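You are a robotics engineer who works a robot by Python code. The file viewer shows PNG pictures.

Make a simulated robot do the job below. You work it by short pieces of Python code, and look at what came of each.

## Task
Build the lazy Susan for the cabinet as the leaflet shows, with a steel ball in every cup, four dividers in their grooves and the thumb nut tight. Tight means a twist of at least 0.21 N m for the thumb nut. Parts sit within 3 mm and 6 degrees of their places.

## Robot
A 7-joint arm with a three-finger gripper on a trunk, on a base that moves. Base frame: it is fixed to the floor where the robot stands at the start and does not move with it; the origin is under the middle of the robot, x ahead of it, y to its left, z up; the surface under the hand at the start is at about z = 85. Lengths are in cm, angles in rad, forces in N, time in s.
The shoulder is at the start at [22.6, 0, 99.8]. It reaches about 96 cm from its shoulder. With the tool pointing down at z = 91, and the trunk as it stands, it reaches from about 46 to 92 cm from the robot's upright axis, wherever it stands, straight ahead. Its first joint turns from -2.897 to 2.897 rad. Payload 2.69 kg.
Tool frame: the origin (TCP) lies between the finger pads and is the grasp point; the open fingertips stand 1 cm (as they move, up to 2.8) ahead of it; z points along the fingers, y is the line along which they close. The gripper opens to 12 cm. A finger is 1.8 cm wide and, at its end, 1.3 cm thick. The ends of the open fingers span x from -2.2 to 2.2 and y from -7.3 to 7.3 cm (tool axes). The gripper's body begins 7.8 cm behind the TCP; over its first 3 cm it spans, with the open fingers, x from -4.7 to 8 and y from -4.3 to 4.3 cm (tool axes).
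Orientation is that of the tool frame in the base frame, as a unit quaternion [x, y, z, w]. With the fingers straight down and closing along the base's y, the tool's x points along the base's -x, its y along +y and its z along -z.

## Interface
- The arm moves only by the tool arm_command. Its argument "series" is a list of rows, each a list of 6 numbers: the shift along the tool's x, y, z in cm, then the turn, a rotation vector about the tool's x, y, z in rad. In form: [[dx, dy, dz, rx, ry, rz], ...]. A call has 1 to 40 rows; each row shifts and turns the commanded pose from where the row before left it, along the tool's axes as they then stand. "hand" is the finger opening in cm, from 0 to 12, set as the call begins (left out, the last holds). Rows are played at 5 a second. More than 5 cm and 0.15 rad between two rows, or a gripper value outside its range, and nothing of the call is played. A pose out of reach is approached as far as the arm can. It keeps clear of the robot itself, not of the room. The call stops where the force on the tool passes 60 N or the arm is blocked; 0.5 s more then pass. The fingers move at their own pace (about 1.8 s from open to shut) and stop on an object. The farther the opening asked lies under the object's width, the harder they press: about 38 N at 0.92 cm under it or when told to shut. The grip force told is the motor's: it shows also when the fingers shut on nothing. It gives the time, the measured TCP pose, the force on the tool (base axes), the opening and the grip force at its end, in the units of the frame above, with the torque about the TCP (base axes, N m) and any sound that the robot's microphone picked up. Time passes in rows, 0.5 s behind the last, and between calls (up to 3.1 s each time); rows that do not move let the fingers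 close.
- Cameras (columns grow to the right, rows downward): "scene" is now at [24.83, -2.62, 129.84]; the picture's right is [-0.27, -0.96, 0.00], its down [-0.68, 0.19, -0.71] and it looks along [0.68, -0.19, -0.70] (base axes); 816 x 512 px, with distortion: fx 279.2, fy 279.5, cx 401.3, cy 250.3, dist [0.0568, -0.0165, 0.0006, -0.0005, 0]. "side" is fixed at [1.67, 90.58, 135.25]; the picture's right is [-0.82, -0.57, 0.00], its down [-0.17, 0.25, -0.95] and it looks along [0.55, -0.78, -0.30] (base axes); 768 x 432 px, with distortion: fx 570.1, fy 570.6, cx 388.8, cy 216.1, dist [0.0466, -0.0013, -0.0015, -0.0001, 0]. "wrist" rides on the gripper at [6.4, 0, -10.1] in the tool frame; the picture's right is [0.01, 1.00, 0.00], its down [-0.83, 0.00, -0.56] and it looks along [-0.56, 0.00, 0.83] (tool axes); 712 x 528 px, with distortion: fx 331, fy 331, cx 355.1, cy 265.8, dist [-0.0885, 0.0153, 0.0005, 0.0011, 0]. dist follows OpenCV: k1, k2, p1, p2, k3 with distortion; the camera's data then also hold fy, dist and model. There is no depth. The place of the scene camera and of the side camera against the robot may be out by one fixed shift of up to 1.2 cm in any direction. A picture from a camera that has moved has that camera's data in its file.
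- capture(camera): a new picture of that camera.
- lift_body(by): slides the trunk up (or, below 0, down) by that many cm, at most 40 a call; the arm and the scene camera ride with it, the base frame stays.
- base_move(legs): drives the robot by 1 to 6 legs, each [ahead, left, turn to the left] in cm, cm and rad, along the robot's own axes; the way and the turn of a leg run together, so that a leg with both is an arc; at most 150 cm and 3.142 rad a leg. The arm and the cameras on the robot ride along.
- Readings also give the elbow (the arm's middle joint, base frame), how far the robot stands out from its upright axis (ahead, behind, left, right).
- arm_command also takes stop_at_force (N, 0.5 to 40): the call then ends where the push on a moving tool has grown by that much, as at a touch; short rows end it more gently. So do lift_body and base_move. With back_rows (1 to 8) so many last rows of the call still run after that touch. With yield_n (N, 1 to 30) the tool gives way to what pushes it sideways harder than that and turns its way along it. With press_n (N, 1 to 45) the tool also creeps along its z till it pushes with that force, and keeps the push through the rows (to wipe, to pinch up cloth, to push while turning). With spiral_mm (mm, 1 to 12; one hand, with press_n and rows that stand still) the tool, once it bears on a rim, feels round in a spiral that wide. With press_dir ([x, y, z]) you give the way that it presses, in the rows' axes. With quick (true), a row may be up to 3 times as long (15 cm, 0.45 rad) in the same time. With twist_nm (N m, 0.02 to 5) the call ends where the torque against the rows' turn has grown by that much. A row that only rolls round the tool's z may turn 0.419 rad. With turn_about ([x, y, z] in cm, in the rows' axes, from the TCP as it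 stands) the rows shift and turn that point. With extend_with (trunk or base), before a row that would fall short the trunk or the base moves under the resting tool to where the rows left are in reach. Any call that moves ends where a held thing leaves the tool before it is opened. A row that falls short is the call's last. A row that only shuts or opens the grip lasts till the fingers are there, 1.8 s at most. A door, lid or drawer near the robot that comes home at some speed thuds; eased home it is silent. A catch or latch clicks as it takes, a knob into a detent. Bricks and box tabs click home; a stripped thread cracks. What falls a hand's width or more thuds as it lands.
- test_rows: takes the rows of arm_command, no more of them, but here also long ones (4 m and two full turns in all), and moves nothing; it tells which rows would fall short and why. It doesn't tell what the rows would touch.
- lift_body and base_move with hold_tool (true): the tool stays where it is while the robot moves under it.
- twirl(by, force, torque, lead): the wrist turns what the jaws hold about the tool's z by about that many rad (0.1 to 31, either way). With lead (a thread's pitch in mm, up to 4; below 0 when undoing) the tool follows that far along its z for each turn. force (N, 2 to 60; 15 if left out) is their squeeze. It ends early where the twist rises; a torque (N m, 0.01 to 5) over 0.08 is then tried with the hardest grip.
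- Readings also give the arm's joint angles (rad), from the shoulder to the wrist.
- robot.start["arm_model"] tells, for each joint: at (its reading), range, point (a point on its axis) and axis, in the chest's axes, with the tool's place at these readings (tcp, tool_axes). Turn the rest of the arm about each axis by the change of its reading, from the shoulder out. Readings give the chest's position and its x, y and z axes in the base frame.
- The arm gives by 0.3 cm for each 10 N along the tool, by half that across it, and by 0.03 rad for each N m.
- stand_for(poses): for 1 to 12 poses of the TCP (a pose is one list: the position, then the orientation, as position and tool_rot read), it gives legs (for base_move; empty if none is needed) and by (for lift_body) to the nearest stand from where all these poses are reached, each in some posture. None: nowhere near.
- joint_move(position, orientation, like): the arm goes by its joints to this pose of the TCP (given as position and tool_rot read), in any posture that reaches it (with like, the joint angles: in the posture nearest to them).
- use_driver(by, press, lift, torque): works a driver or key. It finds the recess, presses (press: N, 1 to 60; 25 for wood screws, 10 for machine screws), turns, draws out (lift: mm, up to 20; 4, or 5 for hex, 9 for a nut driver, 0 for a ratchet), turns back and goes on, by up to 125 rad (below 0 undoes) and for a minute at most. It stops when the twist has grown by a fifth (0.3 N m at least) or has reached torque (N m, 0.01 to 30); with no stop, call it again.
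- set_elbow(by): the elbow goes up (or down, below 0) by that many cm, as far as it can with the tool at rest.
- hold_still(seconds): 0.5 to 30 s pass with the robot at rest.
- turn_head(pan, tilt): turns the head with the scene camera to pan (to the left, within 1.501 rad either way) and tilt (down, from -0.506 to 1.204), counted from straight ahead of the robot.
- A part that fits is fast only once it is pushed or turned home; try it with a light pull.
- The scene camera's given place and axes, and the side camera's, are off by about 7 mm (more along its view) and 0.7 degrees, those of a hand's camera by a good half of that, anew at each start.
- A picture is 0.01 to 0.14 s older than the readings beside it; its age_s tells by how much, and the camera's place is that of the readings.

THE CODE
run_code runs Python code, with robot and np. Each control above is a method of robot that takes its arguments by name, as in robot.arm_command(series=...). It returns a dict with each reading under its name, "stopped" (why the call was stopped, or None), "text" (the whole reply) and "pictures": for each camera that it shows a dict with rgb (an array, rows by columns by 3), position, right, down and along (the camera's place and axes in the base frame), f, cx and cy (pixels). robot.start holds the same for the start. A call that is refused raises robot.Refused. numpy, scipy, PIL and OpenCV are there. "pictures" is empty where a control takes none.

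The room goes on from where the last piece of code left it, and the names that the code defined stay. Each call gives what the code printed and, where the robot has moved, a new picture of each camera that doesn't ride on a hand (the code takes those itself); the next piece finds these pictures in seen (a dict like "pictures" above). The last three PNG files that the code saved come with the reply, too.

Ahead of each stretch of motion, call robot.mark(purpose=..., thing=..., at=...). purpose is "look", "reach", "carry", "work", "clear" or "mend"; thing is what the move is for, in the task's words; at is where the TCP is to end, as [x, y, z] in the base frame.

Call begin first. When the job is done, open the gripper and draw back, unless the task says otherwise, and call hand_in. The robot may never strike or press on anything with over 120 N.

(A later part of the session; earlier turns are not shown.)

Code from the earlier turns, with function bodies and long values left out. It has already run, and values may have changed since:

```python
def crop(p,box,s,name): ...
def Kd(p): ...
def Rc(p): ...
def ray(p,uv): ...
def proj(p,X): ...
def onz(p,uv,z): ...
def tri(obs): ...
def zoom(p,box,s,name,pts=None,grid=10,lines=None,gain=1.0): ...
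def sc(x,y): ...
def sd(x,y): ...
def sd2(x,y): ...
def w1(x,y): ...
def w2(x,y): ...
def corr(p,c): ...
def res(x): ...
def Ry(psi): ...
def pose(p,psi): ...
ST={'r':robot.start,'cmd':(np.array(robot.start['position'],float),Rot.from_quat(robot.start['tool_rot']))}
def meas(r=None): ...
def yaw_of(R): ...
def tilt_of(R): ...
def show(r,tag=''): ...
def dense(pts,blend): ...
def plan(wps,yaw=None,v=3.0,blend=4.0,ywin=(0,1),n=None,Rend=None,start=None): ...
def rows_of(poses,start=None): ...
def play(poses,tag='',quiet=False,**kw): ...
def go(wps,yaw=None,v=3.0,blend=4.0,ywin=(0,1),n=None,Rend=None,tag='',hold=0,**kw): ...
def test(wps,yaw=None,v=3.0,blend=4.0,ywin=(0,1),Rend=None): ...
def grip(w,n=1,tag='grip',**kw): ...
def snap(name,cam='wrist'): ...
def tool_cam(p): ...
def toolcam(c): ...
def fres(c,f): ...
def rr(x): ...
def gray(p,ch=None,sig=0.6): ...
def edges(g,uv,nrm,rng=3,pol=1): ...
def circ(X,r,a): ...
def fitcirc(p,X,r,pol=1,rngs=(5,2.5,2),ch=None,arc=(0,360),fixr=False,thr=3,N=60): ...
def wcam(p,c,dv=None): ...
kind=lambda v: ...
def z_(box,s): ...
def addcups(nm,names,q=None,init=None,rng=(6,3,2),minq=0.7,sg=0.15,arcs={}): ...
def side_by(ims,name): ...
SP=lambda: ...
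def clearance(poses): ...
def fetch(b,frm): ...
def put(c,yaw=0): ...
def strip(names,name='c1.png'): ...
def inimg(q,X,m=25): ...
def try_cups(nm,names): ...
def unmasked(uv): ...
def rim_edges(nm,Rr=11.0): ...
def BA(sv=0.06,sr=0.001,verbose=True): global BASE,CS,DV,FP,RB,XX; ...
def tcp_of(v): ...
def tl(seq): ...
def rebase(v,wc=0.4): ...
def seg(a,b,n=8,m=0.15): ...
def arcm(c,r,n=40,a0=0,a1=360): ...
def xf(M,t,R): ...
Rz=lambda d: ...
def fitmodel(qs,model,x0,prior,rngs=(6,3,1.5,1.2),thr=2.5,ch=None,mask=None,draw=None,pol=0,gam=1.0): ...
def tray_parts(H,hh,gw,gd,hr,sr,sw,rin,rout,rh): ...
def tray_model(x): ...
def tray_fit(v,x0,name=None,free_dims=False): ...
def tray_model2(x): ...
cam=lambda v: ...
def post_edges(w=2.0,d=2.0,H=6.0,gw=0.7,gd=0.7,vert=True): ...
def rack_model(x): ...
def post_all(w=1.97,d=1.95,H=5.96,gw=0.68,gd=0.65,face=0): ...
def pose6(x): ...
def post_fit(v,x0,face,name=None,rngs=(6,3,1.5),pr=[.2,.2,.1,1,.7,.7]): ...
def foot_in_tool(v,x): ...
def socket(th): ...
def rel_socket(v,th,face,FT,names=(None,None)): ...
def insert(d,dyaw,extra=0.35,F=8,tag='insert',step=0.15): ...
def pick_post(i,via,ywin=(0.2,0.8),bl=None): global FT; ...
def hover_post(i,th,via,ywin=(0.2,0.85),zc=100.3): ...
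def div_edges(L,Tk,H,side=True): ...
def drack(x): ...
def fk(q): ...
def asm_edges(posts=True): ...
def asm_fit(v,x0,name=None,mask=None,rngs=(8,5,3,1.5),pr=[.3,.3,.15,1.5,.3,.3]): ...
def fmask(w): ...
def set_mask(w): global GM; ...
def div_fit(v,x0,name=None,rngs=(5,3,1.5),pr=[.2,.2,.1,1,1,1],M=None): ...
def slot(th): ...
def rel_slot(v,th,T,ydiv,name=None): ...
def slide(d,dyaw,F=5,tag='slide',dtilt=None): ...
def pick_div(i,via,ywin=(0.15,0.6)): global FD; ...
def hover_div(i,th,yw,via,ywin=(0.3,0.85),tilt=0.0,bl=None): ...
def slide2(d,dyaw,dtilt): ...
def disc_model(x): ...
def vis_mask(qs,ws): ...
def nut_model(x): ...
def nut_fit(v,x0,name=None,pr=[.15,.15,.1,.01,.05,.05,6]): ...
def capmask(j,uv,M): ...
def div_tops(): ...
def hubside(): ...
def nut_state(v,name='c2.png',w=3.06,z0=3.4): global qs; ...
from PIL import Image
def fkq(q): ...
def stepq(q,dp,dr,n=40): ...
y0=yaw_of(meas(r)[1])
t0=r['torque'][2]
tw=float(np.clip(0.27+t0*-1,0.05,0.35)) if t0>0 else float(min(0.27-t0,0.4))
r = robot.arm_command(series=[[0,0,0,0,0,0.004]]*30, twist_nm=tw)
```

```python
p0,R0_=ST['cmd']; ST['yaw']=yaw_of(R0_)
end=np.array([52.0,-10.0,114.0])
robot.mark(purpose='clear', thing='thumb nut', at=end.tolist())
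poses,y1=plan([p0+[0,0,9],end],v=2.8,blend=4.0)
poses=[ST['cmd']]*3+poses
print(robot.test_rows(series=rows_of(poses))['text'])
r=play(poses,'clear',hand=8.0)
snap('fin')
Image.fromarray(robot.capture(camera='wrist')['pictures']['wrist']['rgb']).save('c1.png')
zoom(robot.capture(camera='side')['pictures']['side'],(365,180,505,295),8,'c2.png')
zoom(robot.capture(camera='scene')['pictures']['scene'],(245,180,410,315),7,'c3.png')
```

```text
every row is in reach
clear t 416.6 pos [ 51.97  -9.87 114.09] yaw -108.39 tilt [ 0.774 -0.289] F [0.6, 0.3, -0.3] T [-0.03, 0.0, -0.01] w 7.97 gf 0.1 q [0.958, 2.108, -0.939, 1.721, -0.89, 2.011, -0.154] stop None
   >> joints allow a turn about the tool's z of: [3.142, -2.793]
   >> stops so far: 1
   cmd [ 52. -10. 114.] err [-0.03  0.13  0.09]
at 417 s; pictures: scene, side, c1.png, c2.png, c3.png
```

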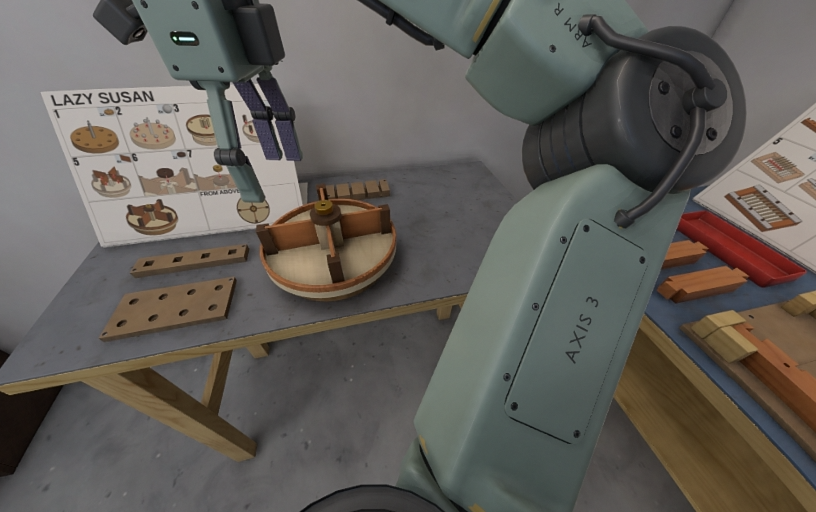

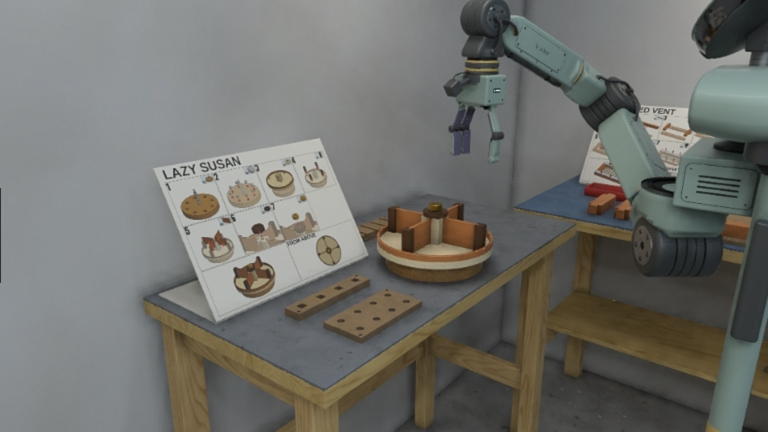

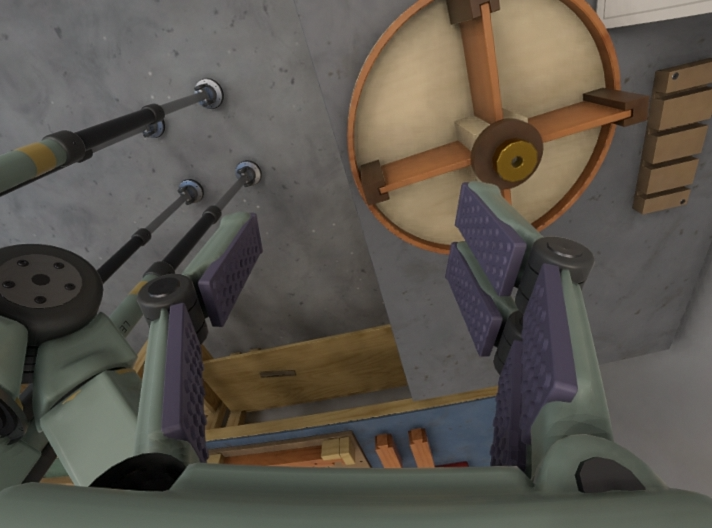

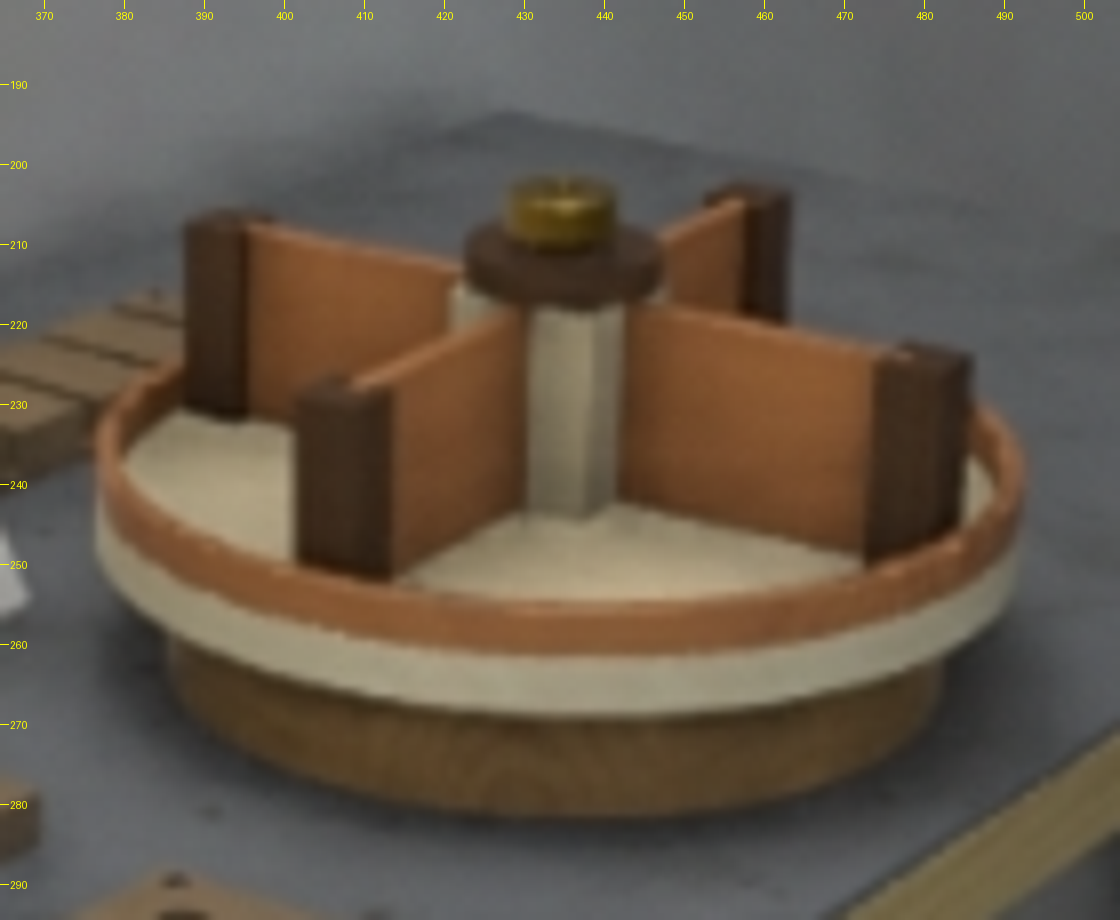

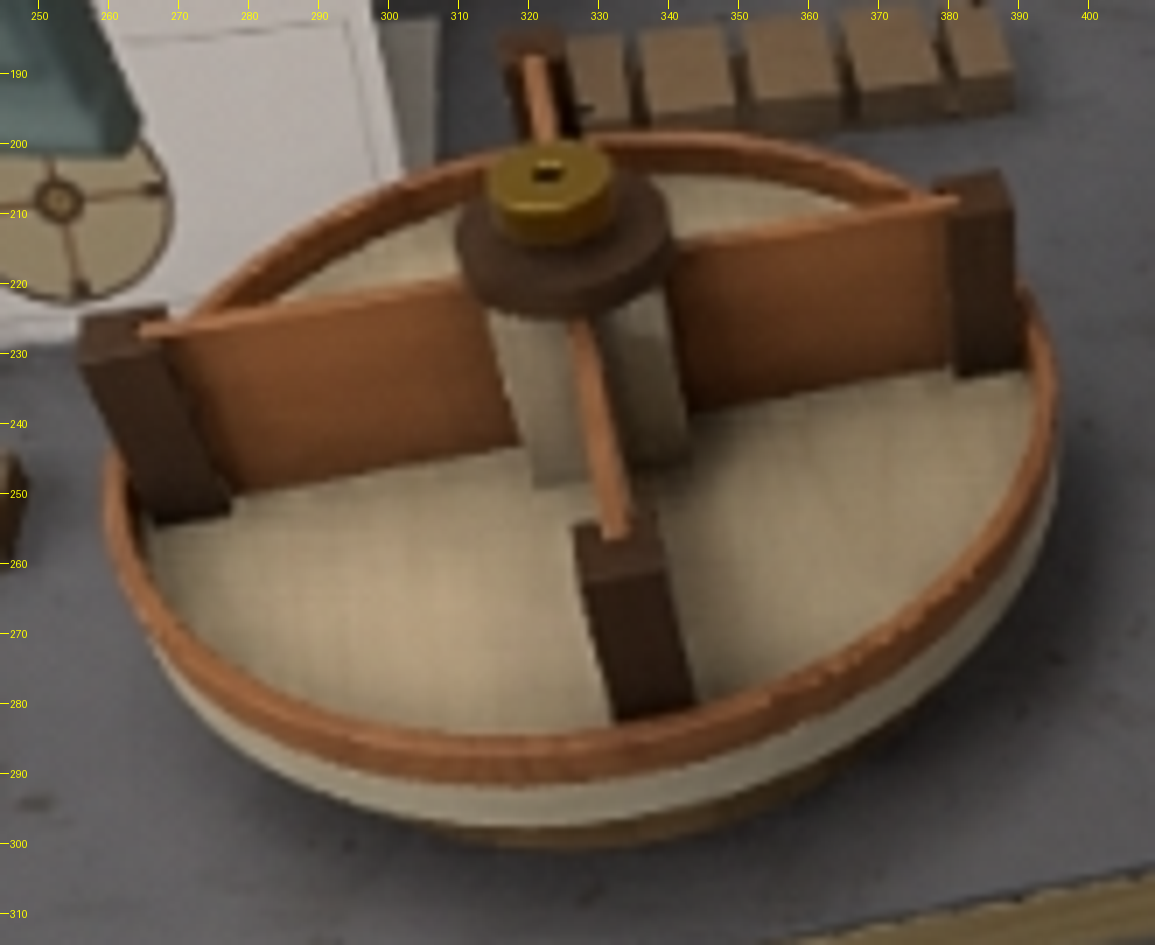

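```python
zoom(robot.start['pictures']['scene'],(100,70,460,300),3,'c1.png')
zoom(robot.capture(camera='side')['pictures']['side'],(145,130,380,345),5,'c2.png')
zoom(robot.capture(camera='wrist')['pictures']['wrist'],(335,0,665,265),3,'c3.png')
```

```text
at 417 s; pictures: c1.png, c2.png, c3.png
```

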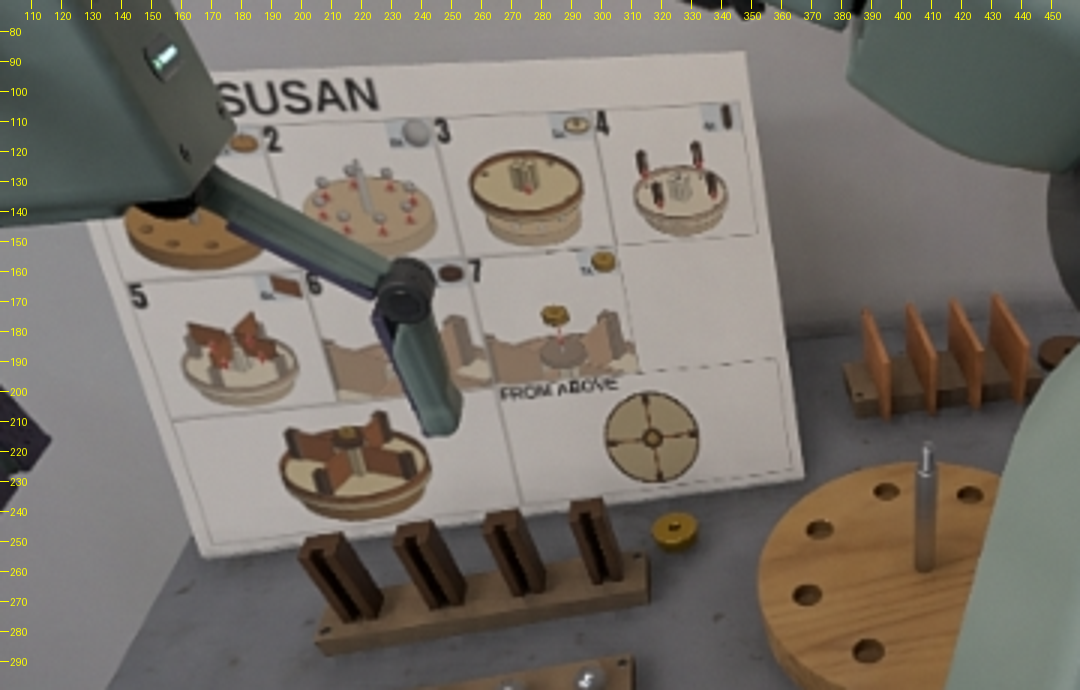

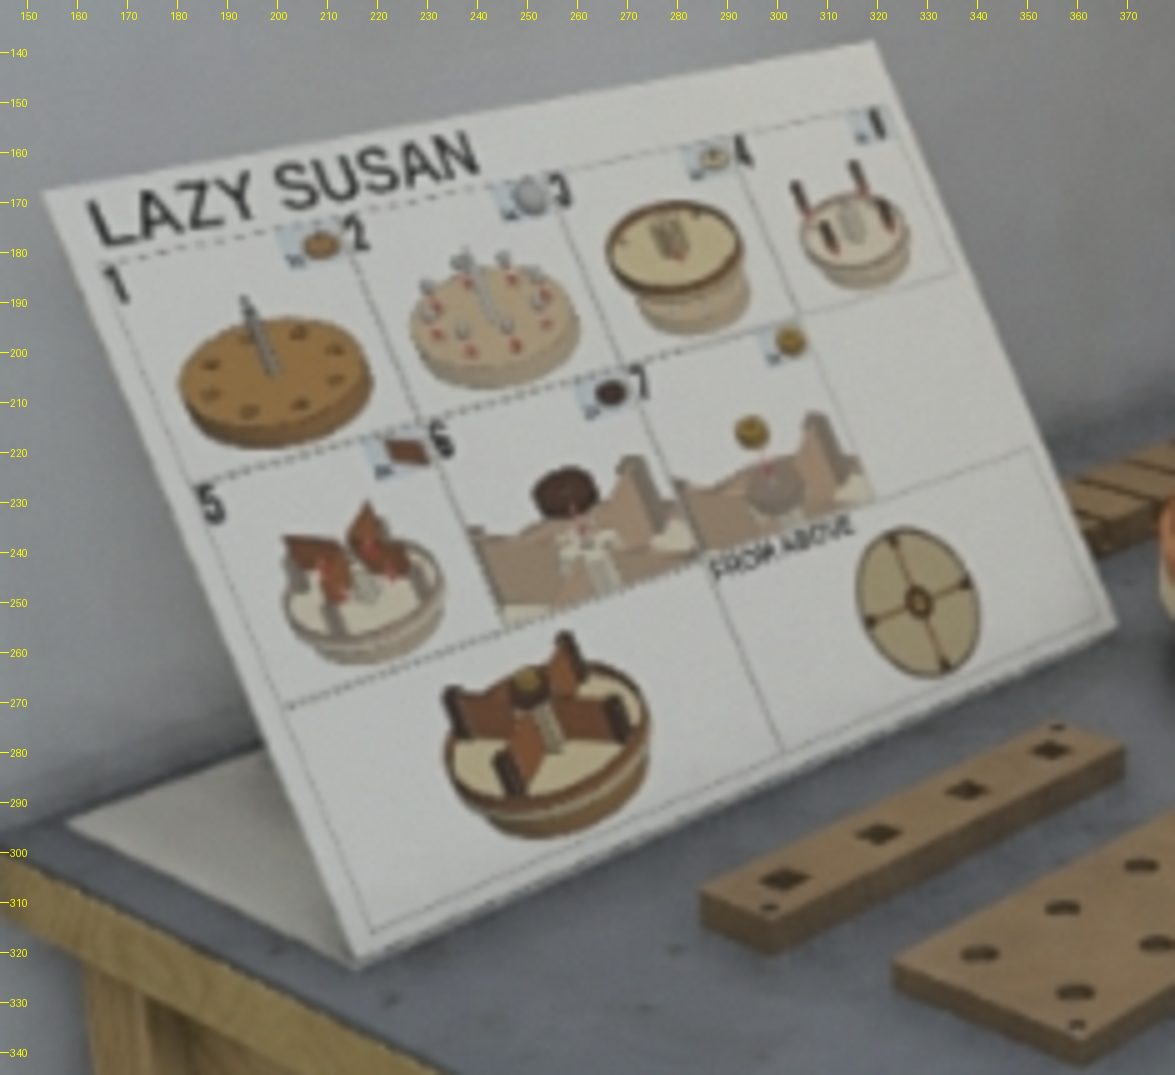

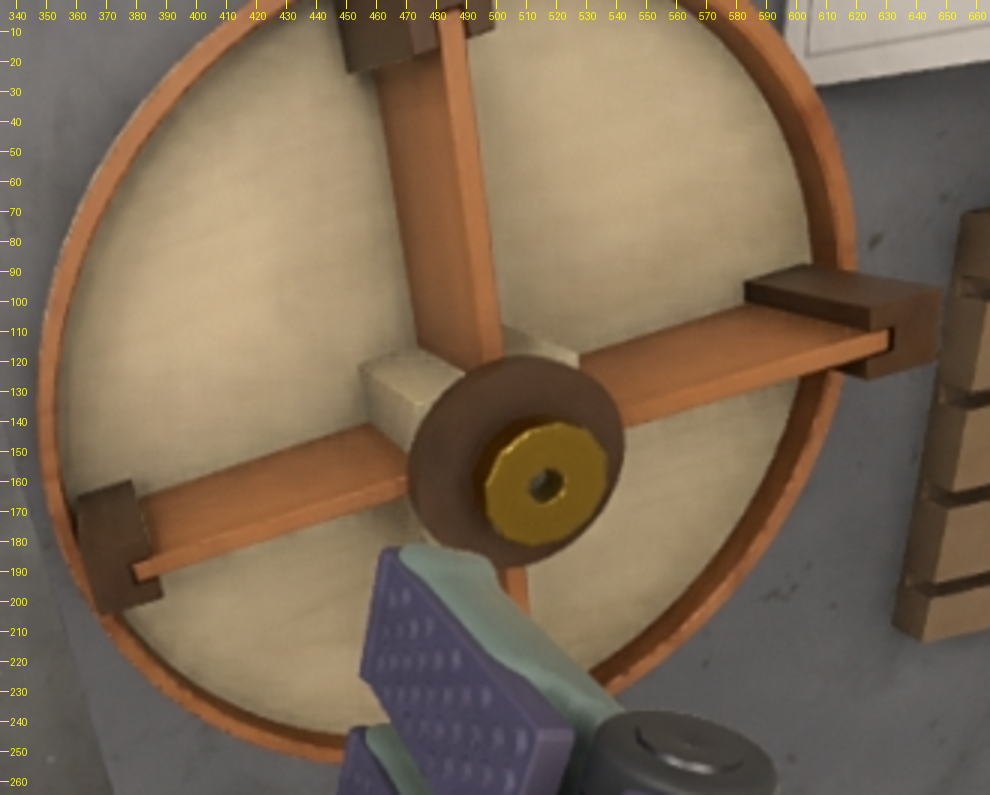

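Request:
hand_in()

```text
Handed in.
```

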